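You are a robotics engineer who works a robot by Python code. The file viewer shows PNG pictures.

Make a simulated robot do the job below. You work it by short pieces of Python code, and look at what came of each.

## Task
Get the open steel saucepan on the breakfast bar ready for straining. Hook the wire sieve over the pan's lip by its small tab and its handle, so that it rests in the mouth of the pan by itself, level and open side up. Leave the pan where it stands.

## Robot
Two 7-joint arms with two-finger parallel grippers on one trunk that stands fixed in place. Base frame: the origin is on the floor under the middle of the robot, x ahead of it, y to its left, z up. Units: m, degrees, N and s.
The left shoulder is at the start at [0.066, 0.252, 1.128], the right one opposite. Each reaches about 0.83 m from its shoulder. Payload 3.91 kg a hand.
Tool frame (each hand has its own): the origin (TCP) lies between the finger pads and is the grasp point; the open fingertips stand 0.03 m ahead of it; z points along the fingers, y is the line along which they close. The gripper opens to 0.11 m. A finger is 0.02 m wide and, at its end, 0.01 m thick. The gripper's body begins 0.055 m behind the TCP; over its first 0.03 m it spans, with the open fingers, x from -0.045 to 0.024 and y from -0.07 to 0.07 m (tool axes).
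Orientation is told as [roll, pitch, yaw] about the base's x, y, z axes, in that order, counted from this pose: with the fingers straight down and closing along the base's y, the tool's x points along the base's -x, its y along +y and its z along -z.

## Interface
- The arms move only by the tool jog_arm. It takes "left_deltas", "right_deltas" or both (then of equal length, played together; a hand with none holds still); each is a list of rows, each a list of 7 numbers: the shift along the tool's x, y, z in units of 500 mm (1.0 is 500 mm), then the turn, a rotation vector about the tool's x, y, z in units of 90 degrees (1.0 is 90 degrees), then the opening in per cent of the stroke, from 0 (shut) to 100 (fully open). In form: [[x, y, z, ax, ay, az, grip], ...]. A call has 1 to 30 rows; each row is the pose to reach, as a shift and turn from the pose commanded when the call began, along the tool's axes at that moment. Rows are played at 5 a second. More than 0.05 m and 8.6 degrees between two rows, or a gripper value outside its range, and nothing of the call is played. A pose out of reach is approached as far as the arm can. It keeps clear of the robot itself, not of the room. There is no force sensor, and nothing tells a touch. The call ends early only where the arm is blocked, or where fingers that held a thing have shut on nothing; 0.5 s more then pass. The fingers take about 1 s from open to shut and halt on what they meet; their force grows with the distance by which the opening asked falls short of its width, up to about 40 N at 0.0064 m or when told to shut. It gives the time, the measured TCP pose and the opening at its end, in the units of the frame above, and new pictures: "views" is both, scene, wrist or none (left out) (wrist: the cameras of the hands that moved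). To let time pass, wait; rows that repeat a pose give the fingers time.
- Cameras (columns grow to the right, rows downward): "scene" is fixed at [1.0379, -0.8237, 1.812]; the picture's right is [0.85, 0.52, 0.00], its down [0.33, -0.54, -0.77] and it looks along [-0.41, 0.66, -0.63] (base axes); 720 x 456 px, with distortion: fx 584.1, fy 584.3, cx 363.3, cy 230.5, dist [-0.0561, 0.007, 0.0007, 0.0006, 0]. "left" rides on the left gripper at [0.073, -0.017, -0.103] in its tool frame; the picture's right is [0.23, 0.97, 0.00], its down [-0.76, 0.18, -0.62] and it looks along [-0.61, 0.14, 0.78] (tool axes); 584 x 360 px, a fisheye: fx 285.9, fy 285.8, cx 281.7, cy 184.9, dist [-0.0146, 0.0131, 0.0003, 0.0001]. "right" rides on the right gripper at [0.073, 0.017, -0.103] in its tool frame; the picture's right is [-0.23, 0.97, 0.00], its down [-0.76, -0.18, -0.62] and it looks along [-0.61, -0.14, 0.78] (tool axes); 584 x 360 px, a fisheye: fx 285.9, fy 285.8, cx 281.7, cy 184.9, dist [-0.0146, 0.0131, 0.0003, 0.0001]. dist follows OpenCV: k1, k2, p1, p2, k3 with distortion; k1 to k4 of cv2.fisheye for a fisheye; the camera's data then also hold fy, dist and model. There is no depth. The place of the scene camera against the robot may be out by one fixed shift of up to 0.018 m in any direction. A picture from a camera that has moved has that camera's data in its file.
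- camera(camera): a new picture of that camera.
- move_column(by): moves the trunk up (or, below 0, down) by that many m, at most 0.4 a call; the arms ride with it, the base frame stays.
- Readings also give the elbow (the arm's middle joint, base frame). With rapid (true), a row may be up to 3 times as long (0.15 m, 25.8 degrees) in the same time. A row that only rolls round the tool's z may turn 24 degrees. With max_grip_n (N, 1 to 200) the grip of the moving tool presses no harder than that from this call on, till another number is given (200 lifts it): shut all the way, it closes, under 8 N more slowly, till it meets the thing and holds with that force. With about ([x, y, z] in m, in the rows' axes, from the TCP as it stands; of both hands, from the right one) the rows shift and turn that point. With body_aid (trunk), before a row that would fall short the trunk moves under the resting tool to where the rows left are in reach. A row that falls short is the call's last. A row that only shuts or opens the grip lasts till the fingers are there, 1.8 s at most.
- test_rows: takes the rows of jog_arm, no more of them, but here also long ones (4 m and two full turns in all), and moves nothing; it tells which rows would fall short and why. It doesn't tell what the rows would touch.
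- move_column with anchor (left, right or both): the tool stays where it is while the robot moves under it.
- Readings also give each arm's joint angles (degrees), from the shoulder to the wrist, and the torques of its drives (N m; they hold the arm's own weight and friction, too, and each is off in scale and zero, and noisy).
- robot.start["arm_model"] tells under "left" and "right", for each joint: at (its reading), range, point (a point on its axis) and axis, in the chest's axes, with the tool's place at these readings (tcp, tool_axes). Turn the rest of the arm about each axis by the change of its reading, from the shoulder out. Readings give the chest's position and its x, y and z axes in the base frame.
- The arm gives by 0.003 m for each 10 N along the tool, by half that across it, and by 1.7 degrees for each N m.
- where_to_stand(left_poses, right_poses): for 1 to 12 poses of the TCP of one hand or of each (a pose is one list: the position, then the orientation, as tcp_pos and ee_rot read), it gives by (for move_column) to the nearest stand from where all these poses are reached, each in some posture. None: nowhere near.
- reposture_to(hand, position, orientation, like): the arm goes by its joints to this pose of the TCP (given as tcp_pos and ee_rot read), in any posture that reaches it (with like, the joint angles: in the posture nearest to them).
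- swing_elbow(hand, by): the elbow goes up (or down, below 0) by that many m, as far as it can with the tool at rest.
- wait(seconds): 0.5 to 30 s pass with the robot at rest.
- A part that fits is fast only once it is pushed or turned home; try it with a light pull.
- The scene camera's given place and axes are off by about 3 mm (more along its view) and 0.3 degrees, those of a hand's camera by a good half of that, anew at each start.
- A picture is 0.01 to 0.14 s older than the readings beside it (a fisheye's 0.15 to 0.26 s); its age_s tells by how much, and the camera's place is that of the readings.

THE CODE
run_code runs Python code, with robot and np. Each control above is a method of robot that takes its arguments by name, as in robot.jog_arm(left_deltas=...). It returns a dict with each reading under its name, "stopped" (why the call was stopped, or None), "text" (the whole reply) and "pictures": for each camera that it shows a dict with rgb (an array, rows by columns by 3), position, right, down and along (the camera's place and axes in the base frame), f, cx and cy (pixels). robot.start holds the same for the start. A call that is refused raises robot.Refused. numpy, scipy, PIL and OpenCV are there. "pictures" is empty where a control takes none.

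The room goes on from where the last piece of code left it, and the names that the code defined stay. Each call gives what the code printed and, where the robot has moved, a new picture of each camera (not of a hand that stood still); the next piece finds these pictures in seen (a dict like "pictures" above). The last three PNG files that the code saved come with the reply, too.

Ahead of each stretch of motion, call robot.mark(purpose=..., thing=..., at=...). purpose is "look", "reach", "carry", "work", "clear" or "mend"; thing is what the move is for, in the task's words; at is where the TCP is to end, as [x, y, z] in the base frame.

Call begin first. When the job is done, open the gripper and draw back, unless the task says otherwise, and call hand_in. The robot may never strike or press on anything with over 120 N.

Request:
begin()

```text
The code runs in /workdir/runs/start0.
clock: 0.0
left_tcp_pos: [0.3815, 0.2017, 1.2339]
left_ee_rot: [0.0, 0.2, 0.0]
left_gripper_width: 0.1099
left_joint angles: [149.8, 42.5, -76.3, 105.5, 125.8, -115.2, 74.4]
left_joint torques: [13.24, -0.46, 6.12, -3.84, -0.06, 0.06, 0.03]
left_elbow: [0.2869, 0.4544, 1.2744]
right_tcp_pos: [0.3593, -0.0688, 1.3003]
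right_ee_rot: [0.1, 0.0, 0.0]
right_gripper_width: 0.11
right_joint angles: [157.5, 19.2, -74.6, 88.3, -49.0, 115.2, -96.0]
right_joint torques: [8.35, 1.9, 4.28, -5.23, 0.04, -0.01, -0.1]
right_elbow: [0.3101, -0.3364, 1.3441]
trunk travel left (down, up): [-0.392, 0.122]
chest position: [0.0475, 0.0004, 1.1382]
chest axes: [[0.8869, 0.0, -0.462], [0.0, 1.0, 0.0], [0.462, 0.0, 0.8869]]
at 0 s; pictures: scene, right, left
```

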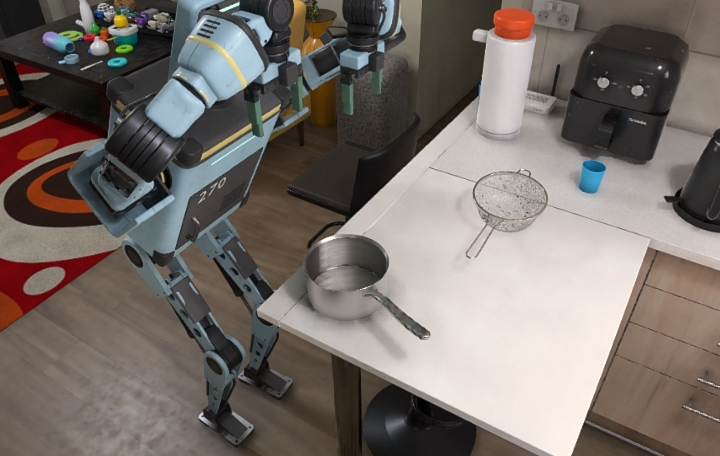

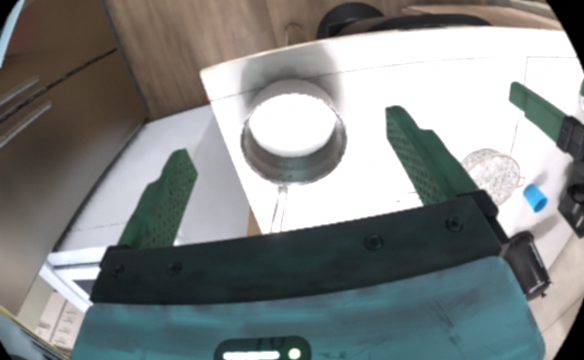

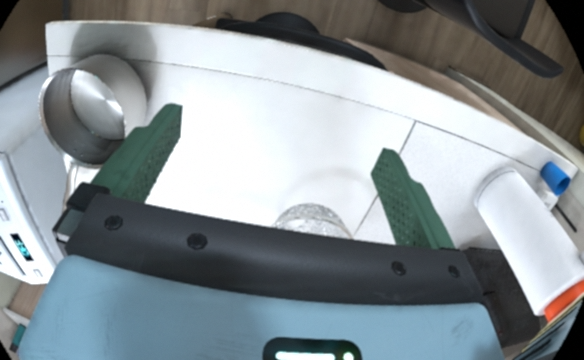

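```python
import numpy as np, cv2
from PIL import Image
s=robot.start
print(s.keys())
for k,p in s['pictures'].items():
    print(k,{a:(b if a!='rgb' else b.shape) for a,b in p.items()})
print(s['arm_model'])
def crop(p,box,name,sc=6):
    im=Image.fromarray(p['rgb'] if isinstance(p,dict) else p).crop(box)
    im=im.resize((im.width*sc,im.height*sc),Image.BICUBIC); im.save(name)
P=s['pictures']
crop(P['scene'],(440,150,570,275),'a.png',7)
crop(P['scene'],(285,220,445,355),'b.png',6)
crop(P['right'],(220,50,584,260),'c.png',3)
```

```text
dict_keys(['stopped', 'text', 'clock', 'left_tcp_pos', 'left_ee_rot', 'left_gripper_width', 'left_joint angles', 'left_joint torques', 'left_elbow', 'right_tcp_pos', 'right_ee_rot', 'right_gripper_width', 'right_joint angles', 'right_joint torques', 'right_elbow', 'trunk travel left (down, up)', 'chest position', 'chest axes', 'pictures', 'arm_model'])
scene {'position': array([ 1.0379, -0.8237,  1.812 ]), 'right': array([0.8514, 0.5246, 0.    ]), 'down': array([ 0.3318, -0.5386, -0.7745]), 'along': array([-0.4063,  0.6594, -0.6326]), 'f': 584.1, 'cx': 363.3, 'cy': 230.5, 'fy': 584.3, 'dist': array([-0.0561,  0.007 ,  0.0007,  0.0006,  0.    ]), 'model': 'radial', 'age_s': 0.109, 'rgb': (456, 720, 3)}
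right {'position': array([ 0.2857, -0.0513,  1.4032]), 'right': array([ 0.2278,  0.9737, -0.002 ]), 'down': array([ 0.7608, -0.1767,  0.6244]), 'along': array([ 0.6077, -0.1437, -0.7811]), 'f': 285.9, 'cx': 281.7, 'cy': 184.9, 'fy': 285.8, 'dist': array([-0.0146,  0.0131,  0.0003,  0.0001]), 'model': 'fisheye', 'age_s': 0.248, 'rgb': (360, 584, 3)}
left {'position': array([0.3097, 0.1861, 1.3375]), 'right': array([-2.275e-01,  9.738e-01,  1.000e-04]), 'down': array([0.7633, 0.1783, 0.6209]), 'along': array([ 0.6046,  0.1413, -0.7838]), 'f': 285.9, 'cx': 281.7, 'cy': 184.9, 'fy': 285.8, 'dist': array([-0.0146,  0.0131,  0.0003,  0.0001]), 'model': 'fisheye', 'age_s': 0.186, 'rgb': (360, 584, 3)}
{'left': {'at': [149.79, 42.49, -76.26, 105.51, 125.82, -115.17, 74.39], 'range': [[-66.0, 170.0], [-23.0, 147.0], [-147.0, 147.0], [2.0, 144.0], [-164.0, 164.0], [-115.0, 115.0], [-172.0, 172.0]], 'point': [[0.02, 0.182, 0.0], [0.02, 0.252, 0.0], [0.057, 0.3194, 0.0636], [0.1472, 0.4553, 0.2327], [0.161, 0.3835, 0.3049], [0.1654, 0.2016, 0.4075], [0.1907, 0.2015, 0.3586]], 'axis': [[0.0, -1.0, 0.0], [-0.8642, 0.0, 0.5032], [-0.371, -0.6755, -0.6373], [0.9202, -0.1751, -0.3501], [-0.0211, 0.8708, -0.4911], [-0.8555, -0.27, -0.4419], [-0.4593, 0.0014, 0.8883]], 'slides': [False, False, False, False, False, False, False], 'tcp': [0.2527, 0.2013, 0.2387], 'tool_axes': [[-0.8883, -0.0008, -0.4593], [-0.0001, 1.0, -0.0017], [0.4593, -0.0014, -0.8883]]}, 'right': {'at': [157.49, 19.18, -74.57, 88.26, -48.99, 115.16, -95.97], 'range': [[-66.0, 170.0], [-23.0, 147.0], [-147.0, 147.0], [2.0, 144.0], [-164.0, 164.0], [-115.0, 115.0], [-172.0, 172.0]], 'point': [[0.02, -0.182, 0.0], [0.02, -0.252, 0.0], [0.0561, -0.2848, 0.0871], [0.1366, -0.334, 0.3022], [0.1364, -0.2562, 0.3694], [0.1127,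 -0.0682, 0.4573], [0.1382, -0.0682, 0.4085]], 'axis': [[0.0, -1.0, 0.0], [0.9238, 0.0, -0.3829], [0.3616, -0.3285, 0.8725], [-0.924, -0.2512, 0.2884], [-0.1134, 0.9001, 0.4207], [-0.8819, 0.1038, -0.4599], [0.4624, 0.0003, -0.8867]], 'slides': [False, False, False, False, False, False, False], 'tcp': [0.2006, -0.0681, 0.2888], 'tool_axes': [[-0.8867, -0.0002, -0.4624], [-0.0004, 1.0, 0.0002], [0.4624, 0.0003, -0.8867]]}}
at 0 s; pictures: a.png, b.png, c.png
```

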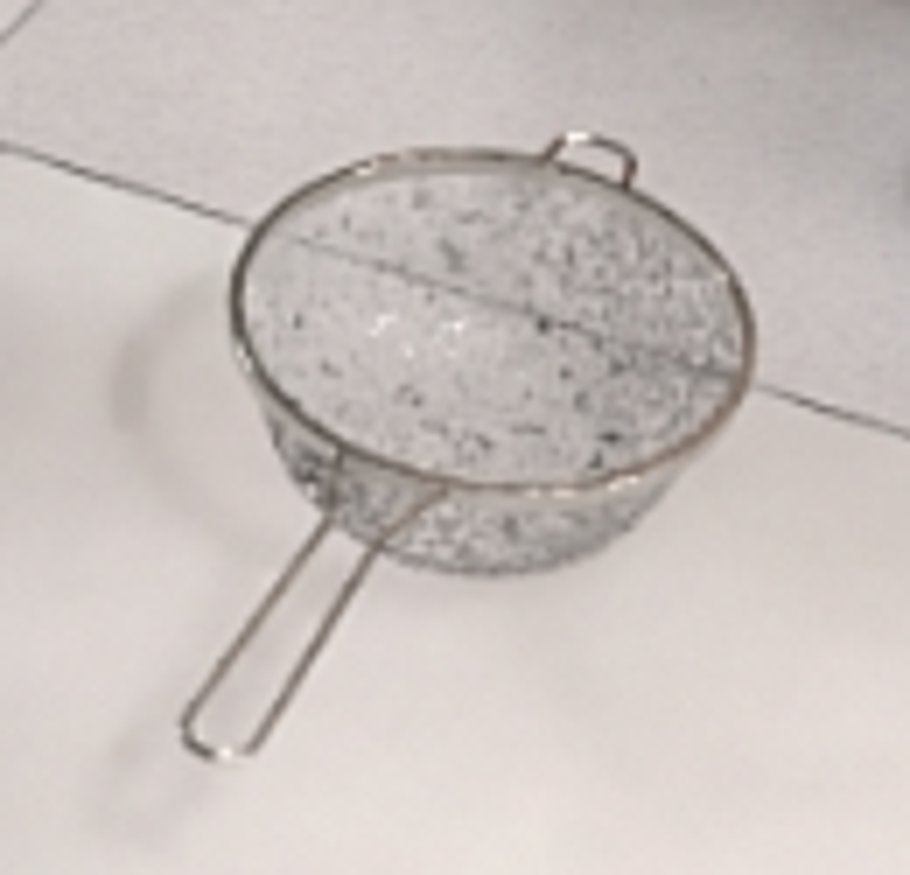

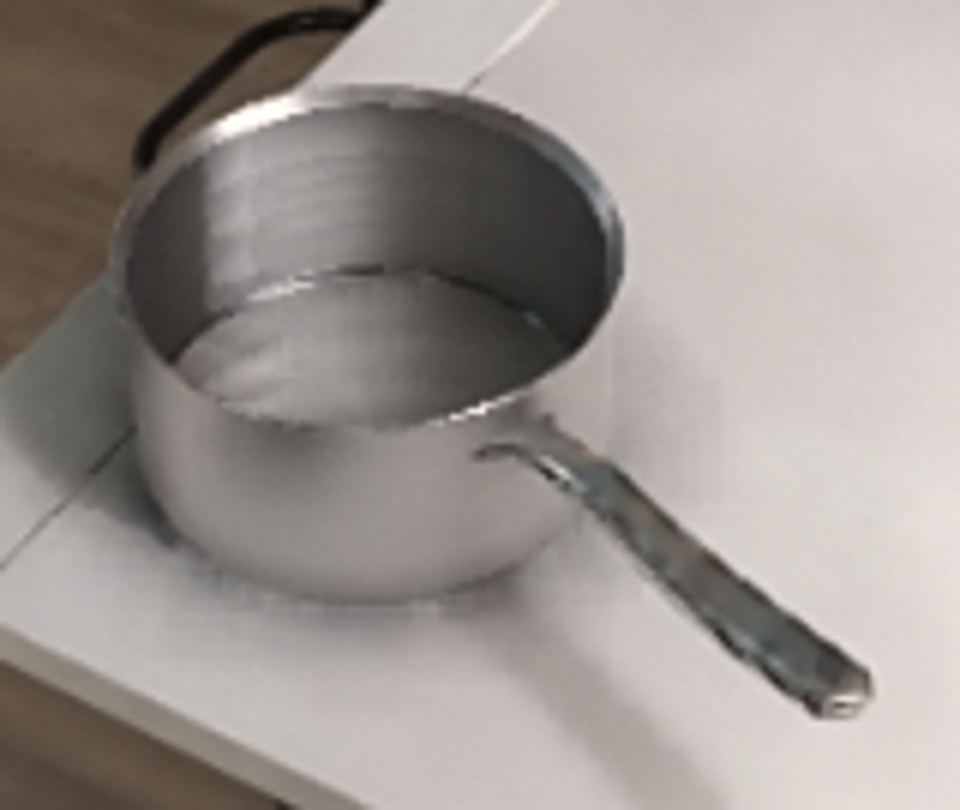

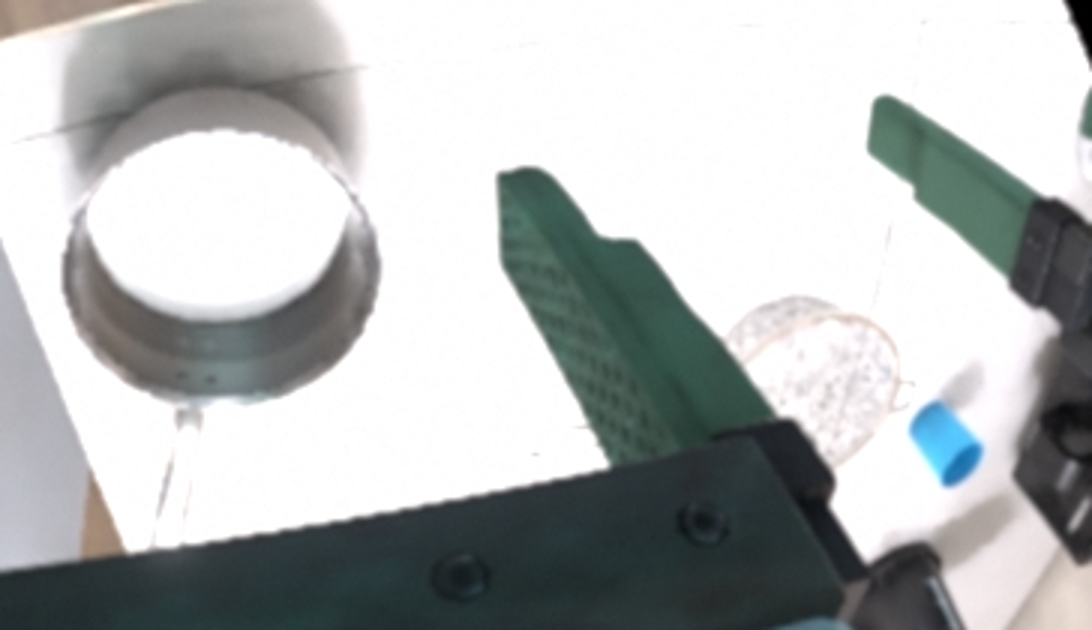

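```python
from scipy.optimize import least_squares
from scipy.spatial.transform import Rotation as R
def KK(p): return np.array([[p['f'],0,p['cx']],[0,p['fy'],p['cy']],[0,0,1.]])
def RR(p): return np.array([p['right'],p['down'],p['along']]).T
def ray(p,uv):
    uv=np.array(uv,float).reshape(-1,1,2)
    if p['model']=='fisheye': n=cv2.fisheye.undistortPoints(uv,KK(p),np.array(p['dist'],float))
    else: n=cv2.undistortPoints(uv,KK(p),np.array(p['dist'],float))
    n=n.reshape(-1,2); d=np.c_[n,np.ones(len(n))]@RR(p).T
    return d/np.linalg.norm(d,axis=1)[:,None]
def proj(p,X):
    X=np.array(X,float).reshape(-1,3); c=((X-p['position'])@RR(p)).reshape(-1,1,3)
    if p['model']=='fisheye': uv,_=cv2.fisheye.projectPoints(c,np.zeros(3),np.zeros(3),KK(p),np.array(p['dist'],float))
    else: uv,_=cv2.projectPoints(c,np.zeros(3),np.zeros(3),KK(p),np.array(p['dist'],float))
    return uv.reshape(-1,2)
def tri(obs):
    A=np.zeros((3,3));b=np.zeros(3)
    for p,uv in obs:
        d=ray(p,uv)[0];M=np.eye(3)-np.outer(d,d);A+=M;b+=M@p['position']
    X=np.linalg.solve(A,b)
    return X.round(4),[ (proj(p,X)[0]-uv).round(1) for p,uv in obs]
def onz(p,uv,z):
    d=ray(p,uv);return p['position']+d*((z-p['position'][2])/d[:,2])[:,None]
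S0,R0,L0=P['scene'],P['right'],P['left']
print(tri([(S0,(258,309)),(R0,(201,70)),(L0,(46,21))]))
print(tri([(R0,(201,70)),(L0,(46,21))]))
print('seam',tri([(S0,(430,167)),(L0,(415,121)),(R0,(527,57))]))
print('tab',tri([(S0,(440+600/7,150+140/7)),(R0,(220+912/3,50+395/3))]))
crop(L0,(20,10,200,200),'a.png',5)
crop(L0,(250,100,450,260),'b.png',5)
crop(S0,(240,140,480,360),'c.png',4)
```

```text
(array([ 0.3864, -0.2217,  0.9017]), [array([-7.1, -1. ]), array([2.6, 1.4]), array([2.7, 4. ])])
(array([ 0.3793, -0.2229,  0.9085]), [array([-0.2, -0.9]), array([-0.2,  1. ])])
seam (array([0.4552, 0.4789, 0.8872]), [array([-1.7,  1.5]), array([1.9, 1.5]), array([0.4, 1.1])])
tab (array([0.7354, 0.4585, 0.9885]), [array([-0.4,  0.7]), array([0.6, 0.4])])
at 0 s; pictures: a.png, b.png, c.png
```

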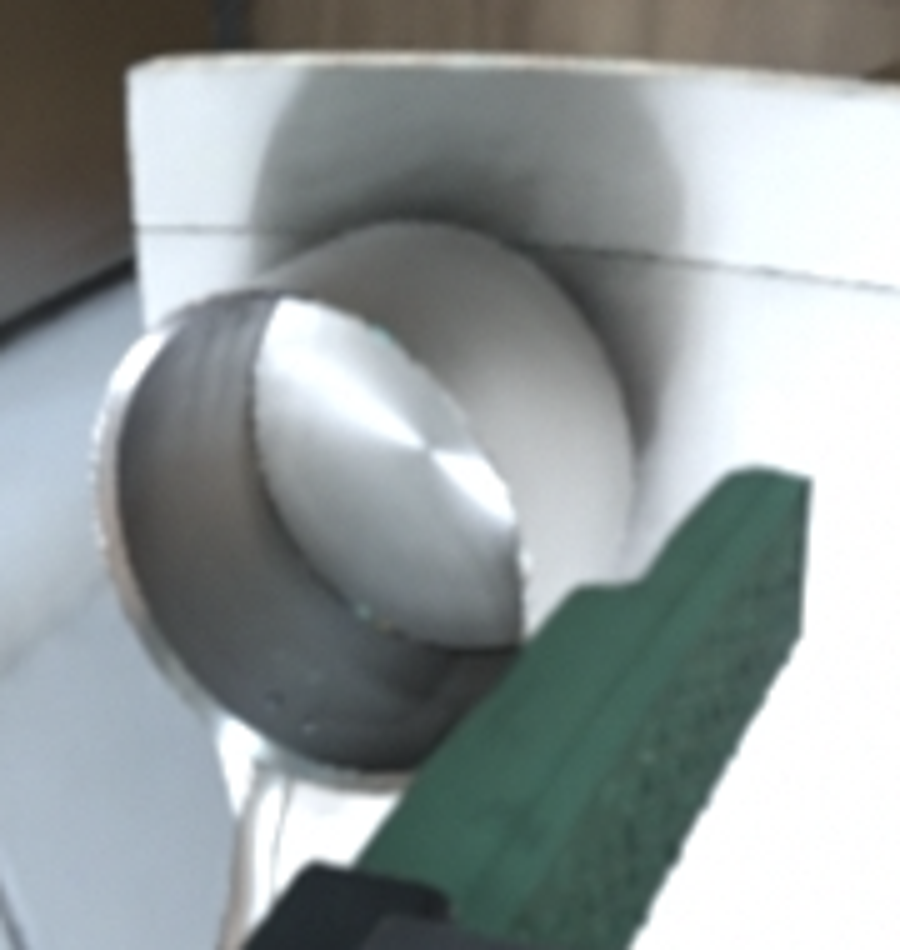

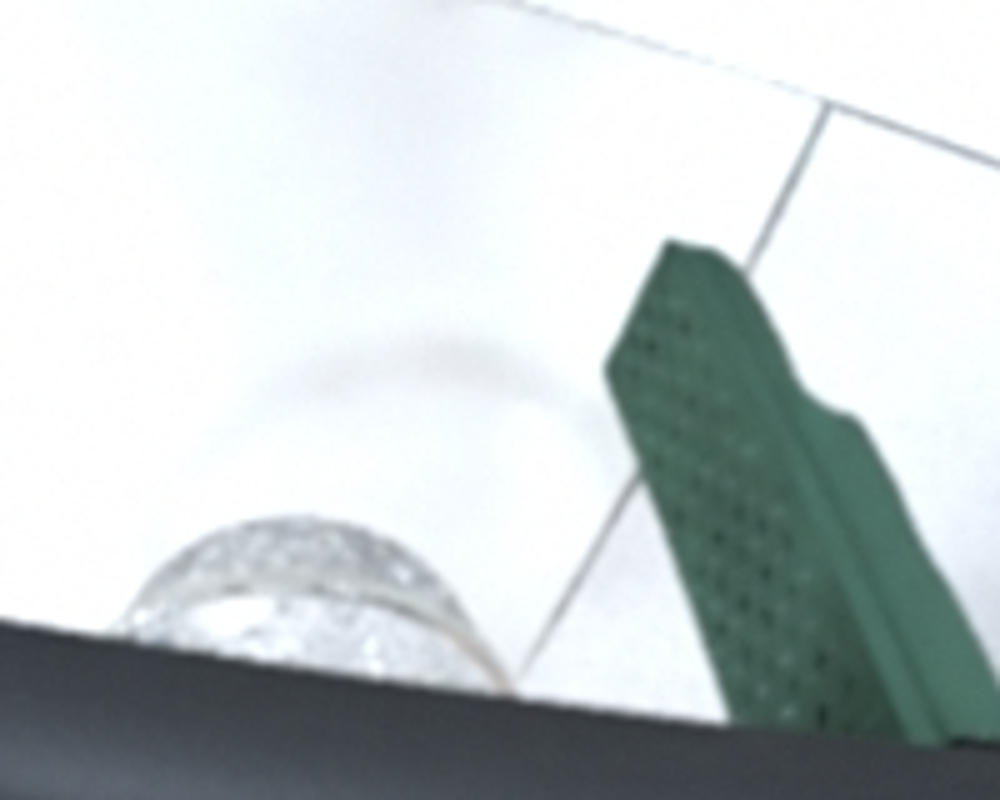

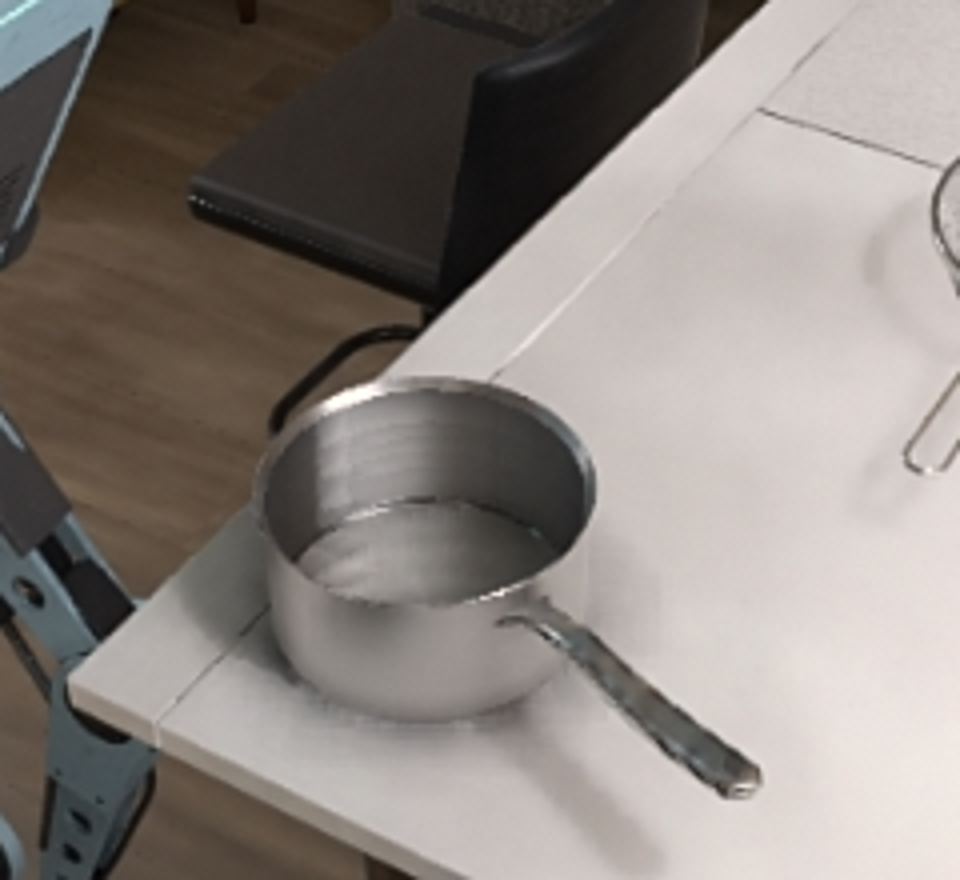

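```python
def overlay(p,pts,box,name,sc=6,lines=()):
    im=Image.fromarray(p['rgb']).crop(box); im=np.array(im.resize((im.width*sc,im.height*sc),Image.BICUBIC))
    cols=[(255,0,0),(0,200,0),(0,0,255),(255,0,255),(255,160,0),(0,200,200)]
    for i,X in enumerate(pts):
        for uv in proj(p,X):
            q=((uv+0.5-np.array(box[:2]))*sc-0.5).round().astype(int)
            cv2.circle(im,tuple(int(a) for a in q),2,cols[i%6],-1)
    Image.fromarray(im).save(name)
def fing(t):
    return [np.array(t)+[dx,sy*dy,-0.03] for dx in(-.01,.01) for sy in(-1,1) for dy in(.055,.065)]
overlay(S0,[fing(s['left_tcp_pos']),fing(s['right_tcp_pos'])],(235,55,395,145),'a.png',7)
crop(R0,(185,55,365,240),'b.png',5)
crop(R0,(450,40,560,215),'c.png',6)
```

```text
at 0 s; pictures: a.png, b.png, c.png
```

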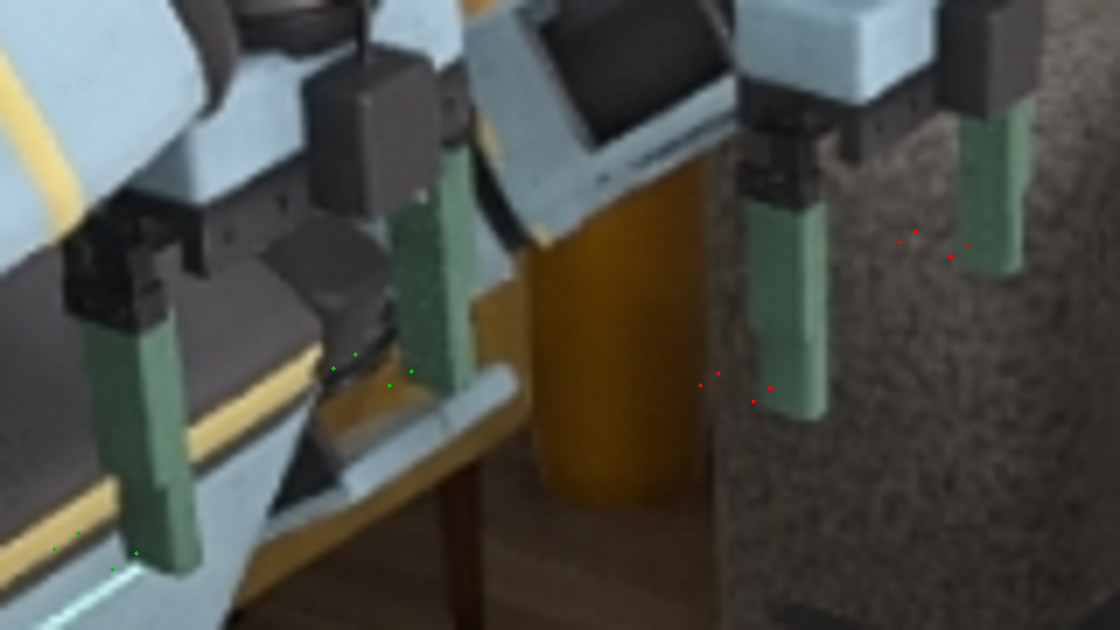

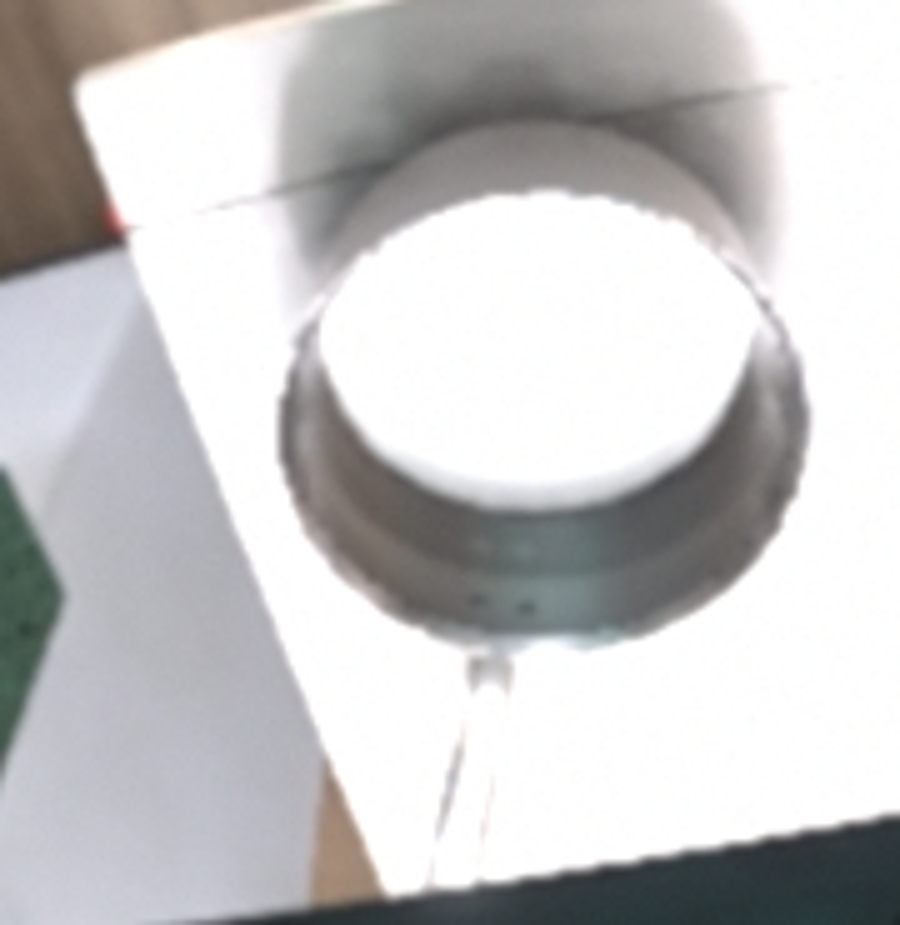

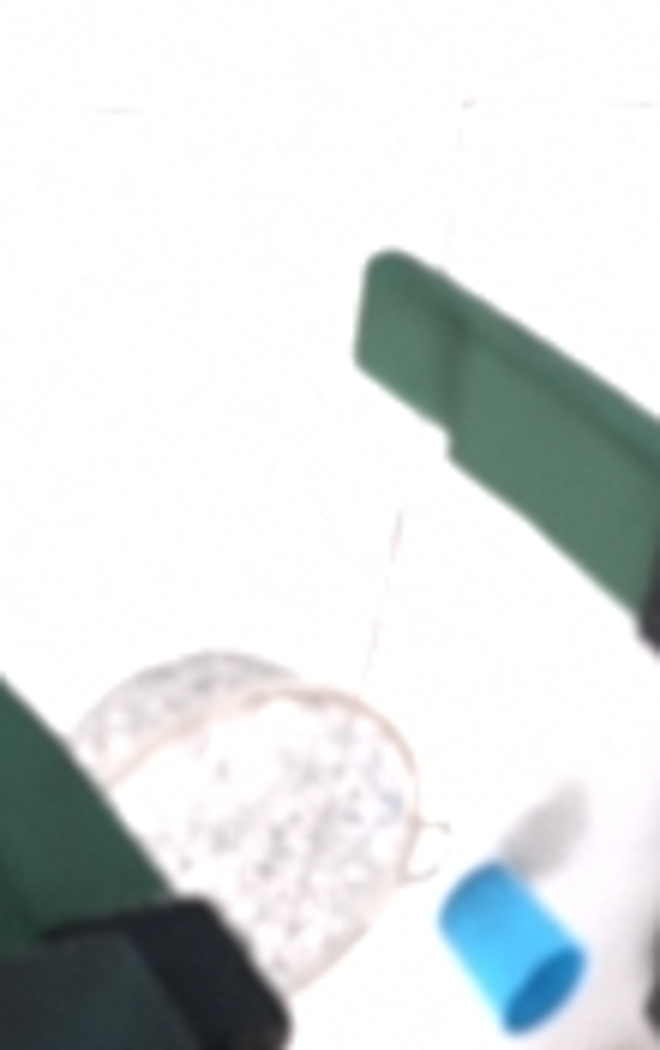

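```python
def px(box,sc,pts): return (np.array(pts,float)+0.5)/sc-0.5+np.array(box)
tl=np.array(s['left_tcp_pos']);tr=np.array(s['right_tcp_pos'])
FX=np.array([tr+[.01,-.055,-.03],tr+[.01,.055,-.03],tr+[-.01,.055,-.03],tl+[.01,-.055,-.03],tl+[.01,.055,-.03],tl+[-.01,.055,-.03]])
FU=px((235,55),7,[(201,562),(452,396),(400,376),(828,409),(1007,277),(958,264)])
# table pts: corner, seam end, seam T
TS=px((240,140),4,[(68,677),(158,720),(758,109)])
TR=np.r_[px((185,55),5,[(77,88),(128,231)]),px((450,40),6,[(466,104)])]
TL=np.r_[px((20,10),5,[(128,72),(135,228)]),px((250,100),5,[(828,102)])]
panS=px((285,220),6,[(111,255),(125,205),(160,160),(220,118),(300,92),(370,85),(450,92),(520,115),(580,160),(615,210),(625,255),(612,305)])
panR=px((185,55),5,[(279,425),(295,345),(295,505),(345,580),(420,628),(620,645),(700,607),(770,535),(808,430),(795,355)])
panL=px((20,10),5,[(93,460),(105,385),(150,328),(230,292),(103,550),(135,635),(180,695),(330,783),(390,790)])
svS=px((440,150),7,[(236,300),(250,245),(300,197),(370,165),(450,155),(540,163),(630,190),(700,240),(740,300),(750,355),(730,410),(680,455),(600,484),(520,490),(440,482),(340,447),(280,398),(247,350)])
svR=px((450,40),6,[(110,787),(160,745),(220,712),(290,692),(350,700),(400,745),(418,810),(402,880),(360,940),(300,990)])
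svL=px((250,100),5,[(190,597),(300,585),(380,600),(450,632),(500,675)])
def adj(p,d):
    q=dict(p);M=R.from_rotvec(d[3:6]).as_matrix()
    q['position']=p['position']+d[:3]
    for k in('right','down','along'): q[k]=M@p[k]
    return q
def circ(c,r,tilt=(0,0),n=360):
    t=np.linspace(0,2*np.pi,n,endpoint=False)
    return np.array(c)+R.from_rotvec([tilt[0],tilt[1],0]).apply(np.c_[r*np.cos(t),r*np.sin(t),0*t])
def cdist(p,C,uv):
    q=proj(p,C);q2=np.roll(q,-1,0);out=[]
    for u in uv:
        i=np.argmin(np.linalg.norm((q+q2)/2-u,axis=1));e=q2[i]-q[i];e/=np.linalg.norm(e);w=u-q[i]
        out.append(e[0]*w[1]-e[1]*w[0])
    return np.array(out)
def res(x):
    Sx,Rx,Lx=adj(S0,x[:6]),adj(R0,x[6:12]),adj(L0,x[12:18])
    T=np.c_[x[18:24].reshape(3,2),[x[24]]*3]
    pan=circ(x[25:28],x[28]);sv=circ(x[29:32],x[32],x[33:35])
    return np.r_[x[:3]/.012,x[3:6]/.004,x[6:9]/.0015,x[9:12]/.0025,x[12:15]/.0015,x[15:18]/.0025,
      (proj(Sx,FX)-FU).ravel()/.6,(proj(Sx,T)-TS).ravel()/.6,(proj(Rx,T)-TR).ravel()/.6,(proj(Lx,T)-TL).ravel()/.6,
      cdist(Sx,pan,panS)/.5,cdist(Rx,pan,panR)/.7,cdist(Lx,pan,panL)/.6,cdist(Sx,sv,svS)/.4,cdist(Rx,sv,svR)/.5,cdist(Lx,sv,svL)/.7]
x0=np.r_[np.zeros(18),.38,-.22,.44,-.22,.45,.47,.9,.53,-.1,1.0,.09,.72,.36,.98,.085,0,0]
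o=least_squares(res,x0,x_scale=.01);x=o.x
np.set_printoptions(precision=4,suppress=True,linewidth=150)
print(o.cost,len(o.fun));print(x[:6],x[6:12],x[12:18]);print('table',x[18:25]);print('pan',x[25:29]);print('sv',x[29:33],np.degrees(x[33:35]))
print(np.sqrt(np.diag(np.linalg.inv(o.jac.T@o.jac)))[18:])
print(o.fun.round(1))
xb=x.copy();S1=adj(S0,x[:6])
hp=px((440,150),7,[(340,450),(447,488),(328,520),(380,542),(187,722),(255,750),(215,756),(545,160),(627,187),(568,137),(630,153)])
n=R.from_rotvec([x[33],x[34],0]).apply([0,0,1])
d=ray(S1,hp);H=S1['position']+d*(((x[29:32]-S1['position'])@n)/(d@n))[:,None];print(H)
```

```text
17.769714163056324 112
[-0.016  -0.0078 -0.0054  0.0069  0.0017  0.002 ] [-0.      0.0011  0.0017  0.0012 -0.0011  0.0009] [ 0.0008  0.0003 -0.0001 -0.0005 -0.0008  0.0014]
table [ 0.3849 -0.2247  0.4445 -0.2248  0.4453  0.4593  0.9094]
pan [ 0.5197 -0.0852  1.0029  0.0873]
sv [0.7191 0.3338 0.9921 0.0875] [6.7222 0.9552]
[0.0013 0.0017 0.0014 0.0017 0.0014 0.0027 0.0021 0.0012 0.0012 0.0017 0.0005 0.0017 0.002  0.0019 0.0005 0.0075 0.0067]
[-1.3 -0.7 -0.4  1.7  0.4  0.5 -0.   0.8  1.2  0.5 -0.4  0.4  0.5  0.2 -0.  -0.2 -0.3  0.6  0.6  0.5  0.5  0.5 -0.7  1.1  0.4 -1.3  0.1 -1.  -0.5
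 -1.2  0.2 -0.4 -0.1  0.4  0.3  0.2 -0.  -0.3  0.3 -0.2 -0.2 -0.4 -0.5  0.3 -0.1 -0.   0.1  0.1  0.8  0.3 -0.1  0.2  0.1  0.1  0.4  0.6 -0.3  0.3
  1.1  0.9 -0.6 -0.  -0.7 -0.2 -0.5  0.4 -0.3 -1.1 -0.3 -0.9 -0.2  1.4 -0.2 -0.7 -0.4  0.5  0.1 -1.1  0.2 -0.1  0.5 -0.3  0.2 -0.3 -0.3  0.8  0.1
 -0.6 -0.1  0.3  0.4 -0.1 -0.6 -0.1  0.8 -0.2 -0.2 -0.2 -0.2 -0.1  0.9  0.5 -1.2 -0.2  0.8  0.3 -0.5 -0.1 -0.  -0.4 -0.4  0.5]
[[0.7001 0.2468 0.9821]
 [0.738  0.247  0.9815]
 [0.7097 0.2143 0.9782]
 [0.7285 0.213  0.9777]
 [0.707  0.1102 0.9659]
 [0.7303 0.1097 0.9655]
 [0.7206 0.1014 0.9647]
 [0.7048 0.4213 1.0026]
 [0.7357 0.4211 1.0021]
 [0.7074 0.4374 1.0045]
 [0.73   0.4395 1.0044]]
at 0 s; pictures: none, as the robot has not moved
```

```python
B=np.diag([-1.,1,-1])
def e2R(e): return R.from_euler('xyz',e,degrees=True).as_matrix()@B
def R2e(M): return R.from_matrix(M@B).as_euler('xyz',degrees=True)
def Rz(a): return R.from_euler('z',a,degrees=True).as_matrix()
def Rx(a): return R.from_euler('x',a,degrees=True).as_matrix()
def Ry(a): return R.from_euler('y',a,degrees=True).as_matrix()
pc=xb[25:28]; sc_=xb[29:32]
g=np.array([.719,.195,.976])
for hand in('left','right'):
  for yaw in(90,-90):
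    for a in (0,25,45,60):
      for rot in ((0,-45,-135) if hand=='left' else (0,-40)):
        G=Rx(a)@e2R([0,0,yaw]);D=Rz(rot)@Rx(-6.7)
        e=pc+D@(g-sc_)+[0,0,.005]
        poses=[list(g)+list(R2e(G)),list(g+[0,0,.1])+list(R2e(G)),list(e+[0,0,.11])+list(R2e(D@G)),list(e)+list(R2e(D@G))]
        poses=[[float(v) for v in p] for p in poses]
        try:
            r=robot.where_to_stand(**{hand+'_poses':poses});print(hand,yaw,a,rot,r['text'][:150].replace('\n',' | '))
        except Exception as ex: print(hand,yaw,a,rot,ex)
```

```text
left 90 0 0 by: None
left 90 0 -45 by: None
left 90 0 -135 by: None
left 90 25 0 by: None
left 90 25 -45 by: None
left 90 25 -135 by: None
left 90 45 0 by: None
left 90 45 -45 by: None
left 90 45 -135 by: None
left 90 60 0 by: None
left 90 60 -45 by: None
left 90 60 -135 by: None
left -90 0 0 by: None
left -90 0 -45 by: None
left -90 0 -135 by: None
left -90 25 0 by: None
left -90 25 -45 by: None
left -90 25 -135 by: None
left -90 45 0 by: None
left -90 45 -45 by: None
left -90 45 -135 by: None
left -90 60 0 by: None
left -90 60 -45 by: None
left -90 60 -135 by: None
right 90 0 0 by: None
right 90 0 -40 by: None
right 90 25 0 by: None
right 90 25 -40 by: None
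right 90 45 0 by: None
right 90 45 -40 by: None
right 90 60 0 by: None
right 90 60 -40 by: None
right -90 0 0 by: None
right -90 0 -40 by: None
right -90 25 0 by: None
right -90 25 -40 by: None
right -90 45 0 by: None
right -90 45 -40 by: None
right -90 60 0 by: None
right -90 60 -40 by: None
at 0 s; pictures: scene
```

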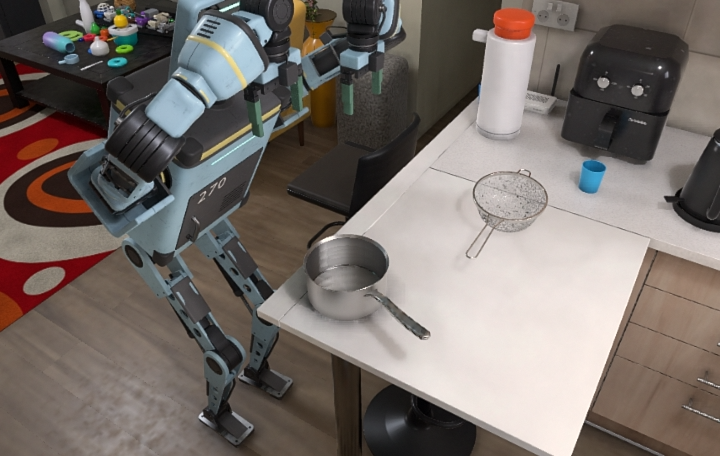

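```python
def wts(hand,PM):
    poses=[[float(v) for v in list(p)+list(R2e(M))] for p,M in PM]
    r=robot.where_to_stand(**{hand+'_poses':poses});return r.get('by')
for hand in('left','right'):
  for xx in (.55,.6,.65,.68,.70,.719):
    print(hand,xx,[wts(hand,[([xx,.195,.976],e2R([0,0,yaw]))]) for yaw in(0,90,-90)])
for lean in(10,20,30,45,60,90):
    print('lean',lean,[wts('left',[(g,Ry(-lean)@e2R([0,0,yaw]))]) for yaw in(0,90,-90,180)])
```

```text
left 0.55 [0.0, 0.0, 0.0]
left 0.6 [0.0, 0.0, 0.0]
left 0.65 [0.0, 0.0, 0.0]
left 0.68 [None, None, None]
left 0.7 [None, None, None]
left 0.719 [None, None, None]
right 0.55 [None, None, None]
right 0.6 [None, None, None]
right 0.65 [None, None, None]
right 0.68 [None, None, None]
right 0.7 [None, None, None]
right 0.719 [None, None, None]
lean 10 [None, None, None, None]
lean 20 [0.0, 0.0, 0.0, 0.0]
lean 30 [-0.1, -0.1, -0.1, -0.1]
lean 45 [-0.1, -0.1, -0.1, -0.1]
lean 60 [0.0, 0.0, 0.0, 0.0]
code6:9: UserWarning: Gimbal lock detected. Setting third angle to zero since it is not possible to uniquely determine all angles.
  print('lean',lean,[wts('left',[(g,Ry(-lean)@e2R([0,0,yaw]))]) for yaw in(0,90,-90,180)])
lean 90 [0.0, 0.0, 0.0, 0.0]
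at 0 s; pictures: scene
```

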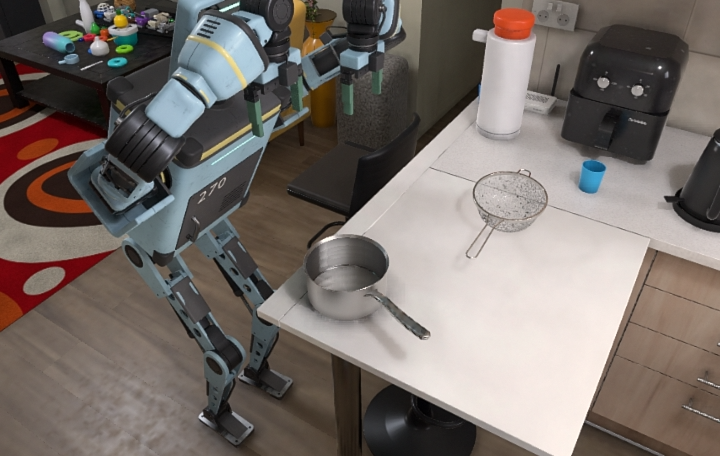

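```python
from scipy.spatial.transform import Slerp
cur={h:(np.array(s[h+'_tcp_pos']),e2R(s[h+'_ee_rot'])) for h in('left','right')}
def rows(hand,PMG):
    p0,M0=cur[hand];out=[]
    for p,M,gr in PMG:
        out.append([float(v) for v in list(M0.T@(np.array(p)-p0)/.5)+list(R.from_matrix(M0.T@M).as_rotvec(degrees=True)/90)+[gr]])
    return out
def test(hand,PMG):
    r=robot.test_rows(**{hand+'_deltas':rows(hand,PMG)});return r['text']
for yaw in(90,-90):
  for lean in(0,5,8,10,14,20):
    G=Ry(-lean)@e2R([0,0,yaw])
    print(yaw,lean,test('left',[(g-G[:,2]*.1+[-.02,0,0],G,50),(g-G[:,2]*.01,G,50)]).replace('\n',' | '))
```

```text
90 0 left hand would fall short: row 1, 2 (row 1: the arm is stretched; short by 0.01 m and 2.0 degrees; no clear posture reaches the last pose from here; it does with the tool turned by [0.0, -30.0, 0.0] degrees about the base axes; with body_aid the robot looks for a place from which the rows are in reach)
90 5 every row is in reach
90 8 every row is in reach
90 10 every row is in reach
90 14 every row is in reach
90 20 every row is in reach
-90 0 left hand would fall short: row 1, 2 (row 1: the arm is stretched; short by 0.01 m and 2.0 degrees; no clear posture reaches the last pose from here; it does with the tool turned by [0.0, -30.0, 0.0] degrees about the base axes; with body_aid the robot looks for a place from which the rows are in reach)
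-90 5 every row is in reach
-90 8 every row is in reach
-90 10 every row is in reach
-90 14 every row is in reach
-90 20 every row is in reach
at 0 s; pictures: scene
```

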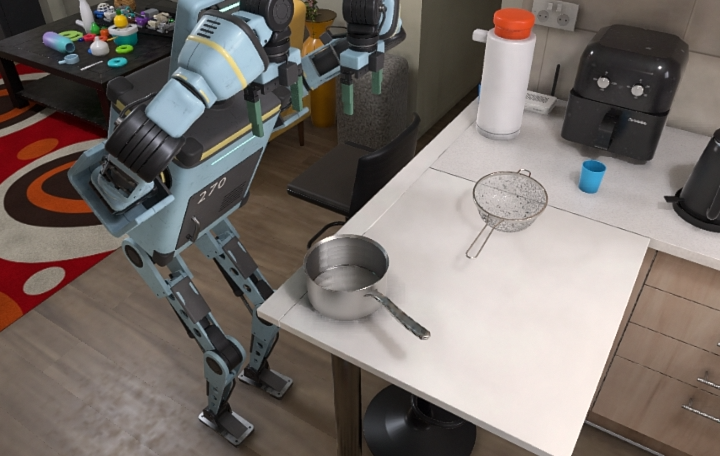

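```python
g=np.array([.719,.198,.976])
for yaw in(90,-90):
  for rot in(0,-60,-140,-160,-180,150,165,180):
    G=Rx(6.7)@Ry(-7)@e2R([0,0,yaw]);t=g-G[:,2]*.008
    path=[(t+[-.025,0,.09],G,50),(t,G,50),(t+[-.02,0,.06],Rx(-6.7)@G,0)]
    D=Rz(rot)@Rx(-6.7);e=pc+D@(t-sc_)+[0,0,.005]
    for f in np.linspace(0,1,9)[1:]:
        path.append((path[2][0]*(1-f)+f*(e+[0,0,.11]),Rz(rot*f)@Rx(-6.7)@G,0))
    path.append((e,D@G,0))
    print(yaw,rot,e,test('left',path).replace('\n',' | ')[:250])
# bowl silhouette
c=xb[29:32];tilt=xb[33:35];nn=R.from_rotvec([*tilt,0]).apply([0,0,1])
overlay(S1,[circ(c-nn*dz,r,tilt,90) for dz,r in[(0,.0875),(.02,.081),(.045,.072),(.065,.058)]],(440,150,570,275),'a.png',8)
overlay(S1,[circ(pc,.0873,n=90),circ(pc-[0,0,.003],.081,n=90),circ(pc-[0,0,.088],.076,n=90)],(285,220,445,355),'b.png',7)
```

```text
90 0 [ 0.5187 -0.2219  1.0157] left hand would fall short: row 9, 10, 11, 12 (row 9: the arm would meet the robot's body; short by 0.044 m and 0.0 degrees; no clear posture reaches the last pose from here; it does with the tool turned by [-21.0, -21.0, -3.0] degrees about the base
90 -60 [ 0.4008 -0.1526  1.0157] left hand would fall short: row 10, 11, 12 (row 10: the arm would meet the other arm; short by 0.019 m and 2.0 degrees; another posture of the arm reaches the last pose; with body_aid the robot looks for a place from which the rows are in reach)
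90 -140 [0.4327 0.0203 1.0157] every row is in reach
90 -160 [0.474  0.0437 1.0157] every row is in reach
90 -180 [0.5208 0.0516 1.0157] every row is in reach
90 150 [0.589  0.0327 1.0157] left hand would fall short: row 7, 8 (row 7: joint 3, 7 at its end (1 is at the shoulder); short by 0.026 m and 19.0 degrees; another posture of the arm reaches the last pose; with body_aid the robot looks for a place from which the rows are in reach
90 165 [0.5562 0.0466 1.0157] left hand would fall short: row 6, 7, 8 (row 6: joint 3, 7 at its end (1 is at the shoulder); short by 0.008 m and 6.0 degrees; another posture of the arm reaches the last pose; with body_aid the robot looks for a place from which the rows are in rea
90 180 [0.5208 0.0516 1.0157] left hand would fall short: row 6, 7 (row 6: joint 3, 7 at its end (1 is at the shoulder); short by 0.017 m and 13.0 degrees; another posture of the arm reaches the last pose; with body_aid the robot looks for a place from which the rows are in reach
-90 0 [ 0.5187 -0.2219  1.0157] left hand would fall short: row 9, 10, 11, 12 (row 9: the arm would meet the robot's body; short by 0.041 m and 0.0 degrees; no clear posture reaches the last pose from here; it does with the tool turned by [-21.0, -21.0, -3.0] degrees about the base
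-90 -60 [ 0.4008 -0.1526  1.0157] left hand would fall short: row 10, 11, 12 (row 10: the arm would meet the other arm; short by 0.016 m and 2.0 degrees; another posture of the arm reaches the last pose; with body_aid the robot looks for a place from which the rows are in reach)
-90 -140 [0.4327 0.0203 1.0157] left hand would fall short: row 9, 10, 11, 12 (row 9: joint 1, 7 at its end (1 is at the shoulder); short by 0.005 m and 33.0 degrees; another posture of the arm reaches the last pose; with body_aid the robot looks for a place from which the rows are
-90 -160 [0.474  0.0437 1.0157] left hand would fall short: row 8, 9, 10 (row 8: joint 3, 7 at its end (1 is at the shoulder); short by 0.005 m and 27.0 degrees; another posture of the arm reaches the last pose; with body_aid the robot looks for a place from which the rows are in r
-90 -180 [0.5208 0.0516 1.0157] left hand would fall short: row 7, 8, 9 (row 7: joint 3, 7 at its end (1 is at the shoulder); short by 0.005 m and 31.0 degrees; another posture of the arm reaches the last pose; with body_aid the robot looks for a place from which the rows are in re
-90 150 [0.589  0.0327 1.0157] every row is in reach
-90 165 [0.5562 0.0466 1.0157] every row is in reach
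-90 180 [0.5208 0.0516 1.0157] every row is in reach
at 0 s; pictures: scene, a.png, b.png
```

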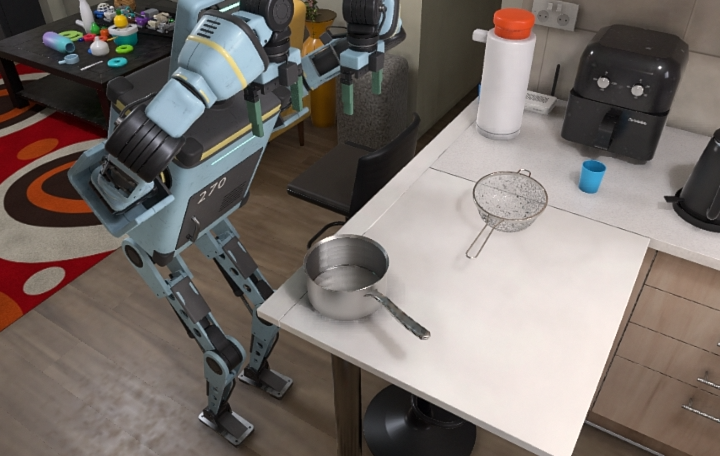

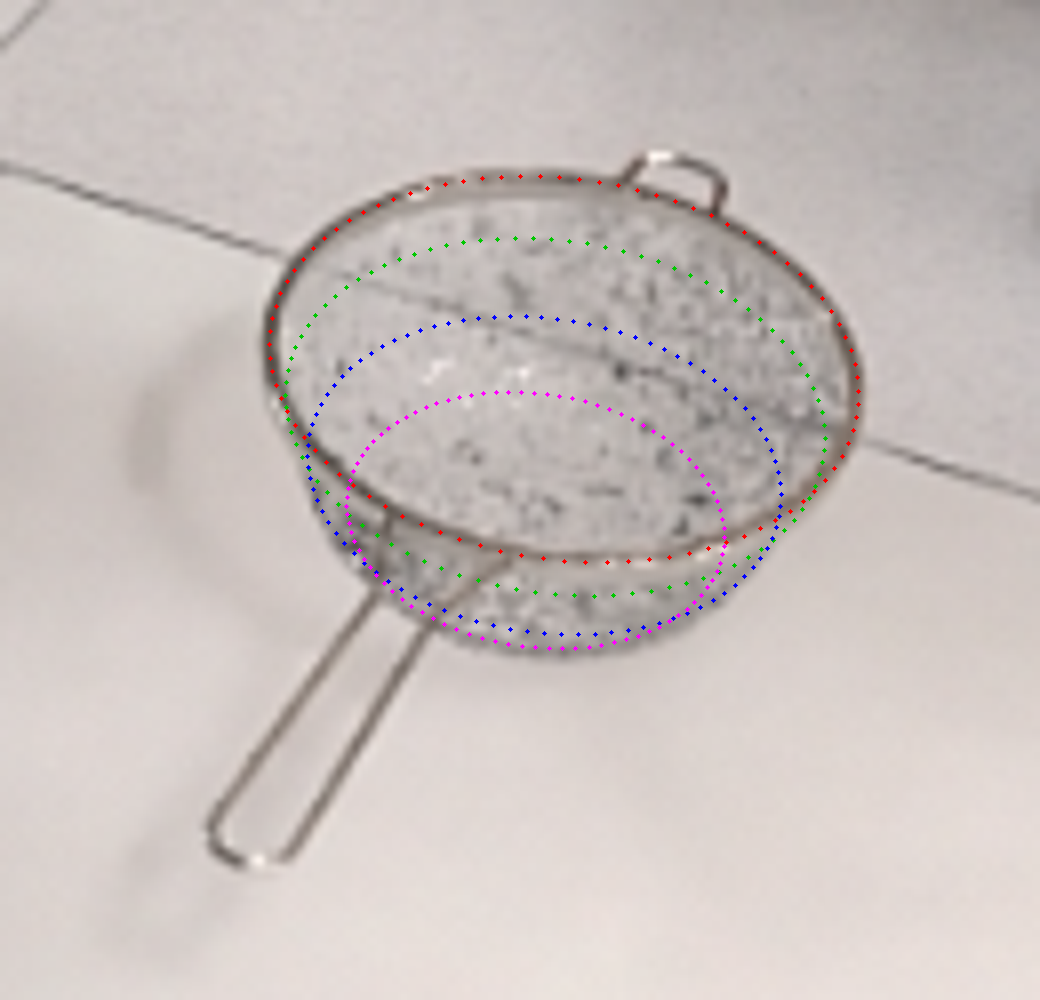

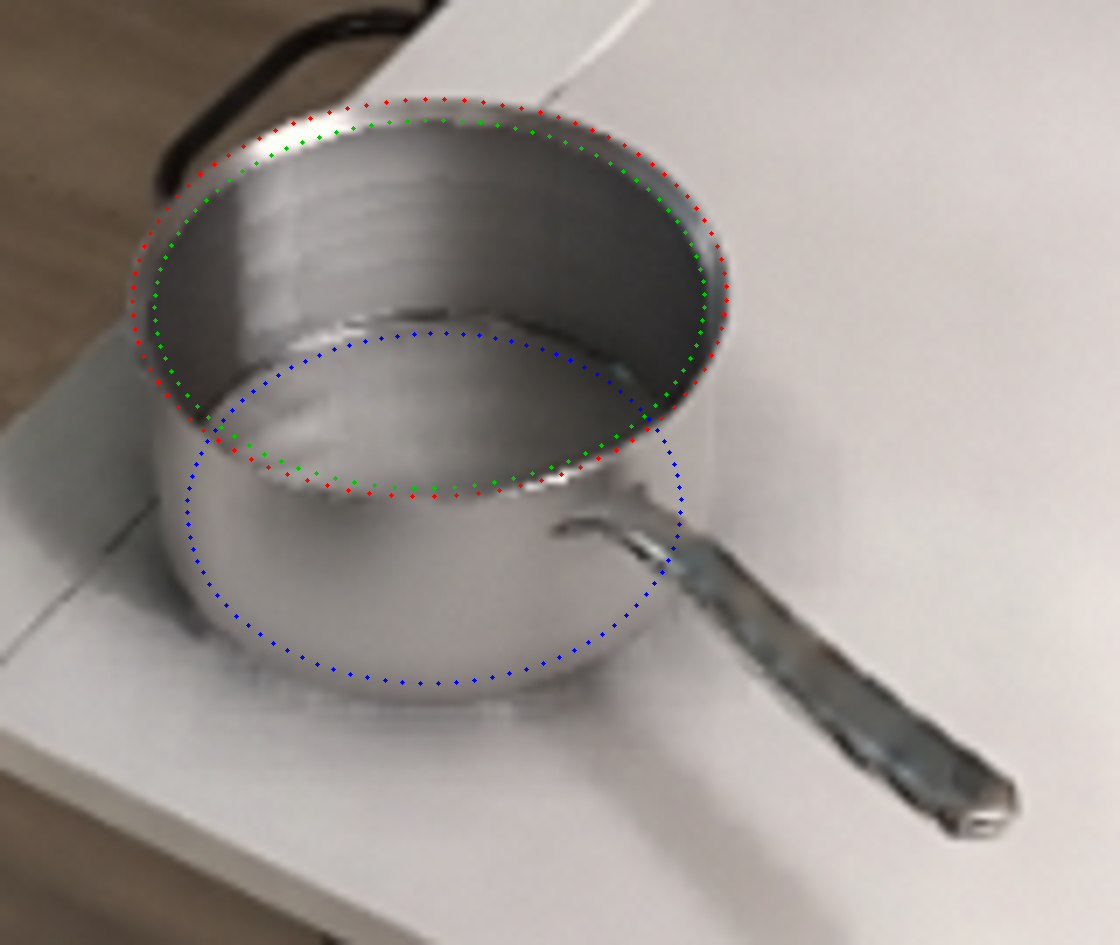

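```python
def ease(n,ramp=.25):
    t=(np.arange(n)+.5)/n;v=np.minimum(1,np.minimum(t,1-t)/ramp);return np.cumsum(v)/v.sum()
def line(p0,M0,g0,p1,M1,g1,n,ramp=.25):
    sl=Slerp([0,1],R.from_matrix([M0,M1]))
    return [(p0+(np.array(p1)-p0)*f,sl(min(f,1)).as_matrix(),g0+(g1-g0)*min(f,1)) for f in ease(n,ramp)]
def go(hand,path,**kw):
    r=robot.jog_arm(**{hand+'_deltas':rows(hand,path)},**kw)
    cur[hand]=(np.array(path[-1][0]),path[-1][1])
    print(r['text']);print('aim',cur[hand][0],R2e(cur[hand][1]))
    return r
G=Rx(6.7)@Ry(-7)@e2R([0,0,-90])
pre=g-G[:,2]*.085+[-.012,0,0]
p0,M0=cur['left'];n=15
sl=Slerp([0,1],R.from_matrix([M0,G]));ctrl=np.array([.62,.195,1.19])
path=[((1-f)**2*p0+2*f*(1-f)*ctrl+f*f*pre,sl(min(f,1)).as_matrix(),100-40*min(f,1)) for f in ease(n)]
t_=test('left',path);print(t_)
if 'every row' in t_:
    robot.mark(purpose='reach',thing='handle of the wire sieve',at=[float(v) for v in g])
    r=go('left',path)
```

```text
every row is in reach
clock: 3.5
left_tcp_pos: [0.6971, 0.1877, 1.0593]
left_ee_rot: [7.1, 6.5, -90.0]
left_gripper_width: 0.0652
left_joint angles: [130.7, 9.7, -97.2, 36.9, 92.8, -94.1, -64.1]
left_joint torques: [24.0, 2.58, 4.42, -1.22, -0.31, 0.11, 0.09]
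left_elbow: [0.3915, 0.2785, 1.2006]
right_tcp_pos: [0.3592, -0.0688, 1.3003]
right_ee_rot: [0.1, 0.0, 0.0]
right_gripper_width: 0.11
right_joint angles: [157.5, 19.2, -74.6, 88.3, -49.0, 115.2, -96.0]
right_joint torques: [8.58, 1.66, 4.14, -5.22, 0.0, 0.02, -0.08]
right_elbow: [0.3101, -0.3364, 1.3441]
left joints allow a turn about the tool's z of: [100.0, -230.0]
trunk travel left (down, up): [-0.392, 0.122]
chest position: [0.0474, 0.0004, 1.1382]
chest axes: [[0.8869, 0.0, -0.4619], [0.0, 1.0, 0.0], [0.4619, 0.0, 0.8869]]
aim [0.6966 0.1882 1.0598] [  7.    6.7 -90. ]
at 4 s; pictures: scene, left
```

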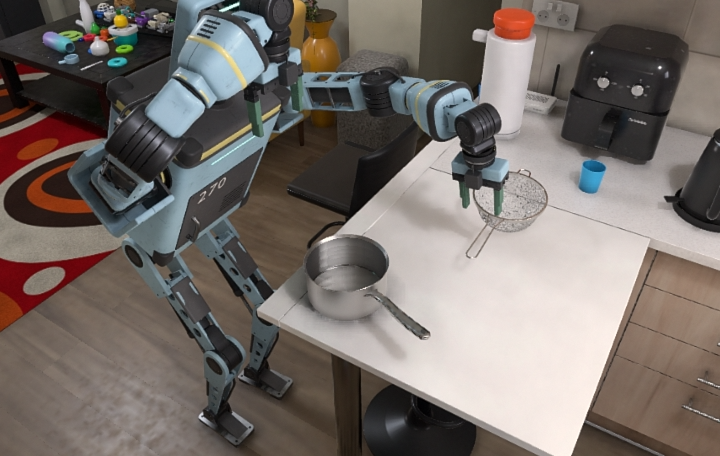

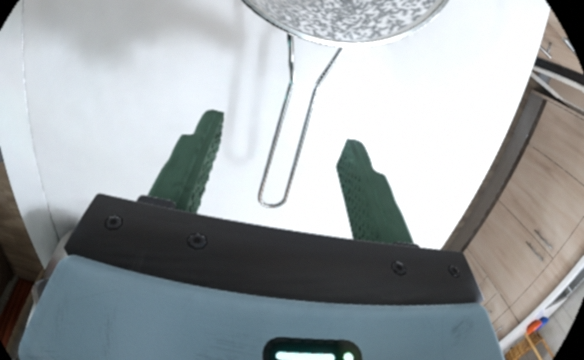

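```python
L1=seen['left'];Sb=seen['scene'];r1=r
overlay(L1,[H,circ(c,.0875,tilt,180)],(220,0,460,220),'a.png',5)
def fing2(r,h='left'):
    M=e2R(r[h+'_ee_rot']);w=r[h+'_gripper_width']/2
    return [np.array(r[h+'_tcp_pos'])+M@[dx,sy*w,.03] for dx in(-.01,.01) for sy in(-1,1)]
overlay(adj(Sb,xb[:6]),[fing2(r)],(440,150,570,275),'b.png',8)
```

```text
at 4 s; pictures: a.png, b.png
```

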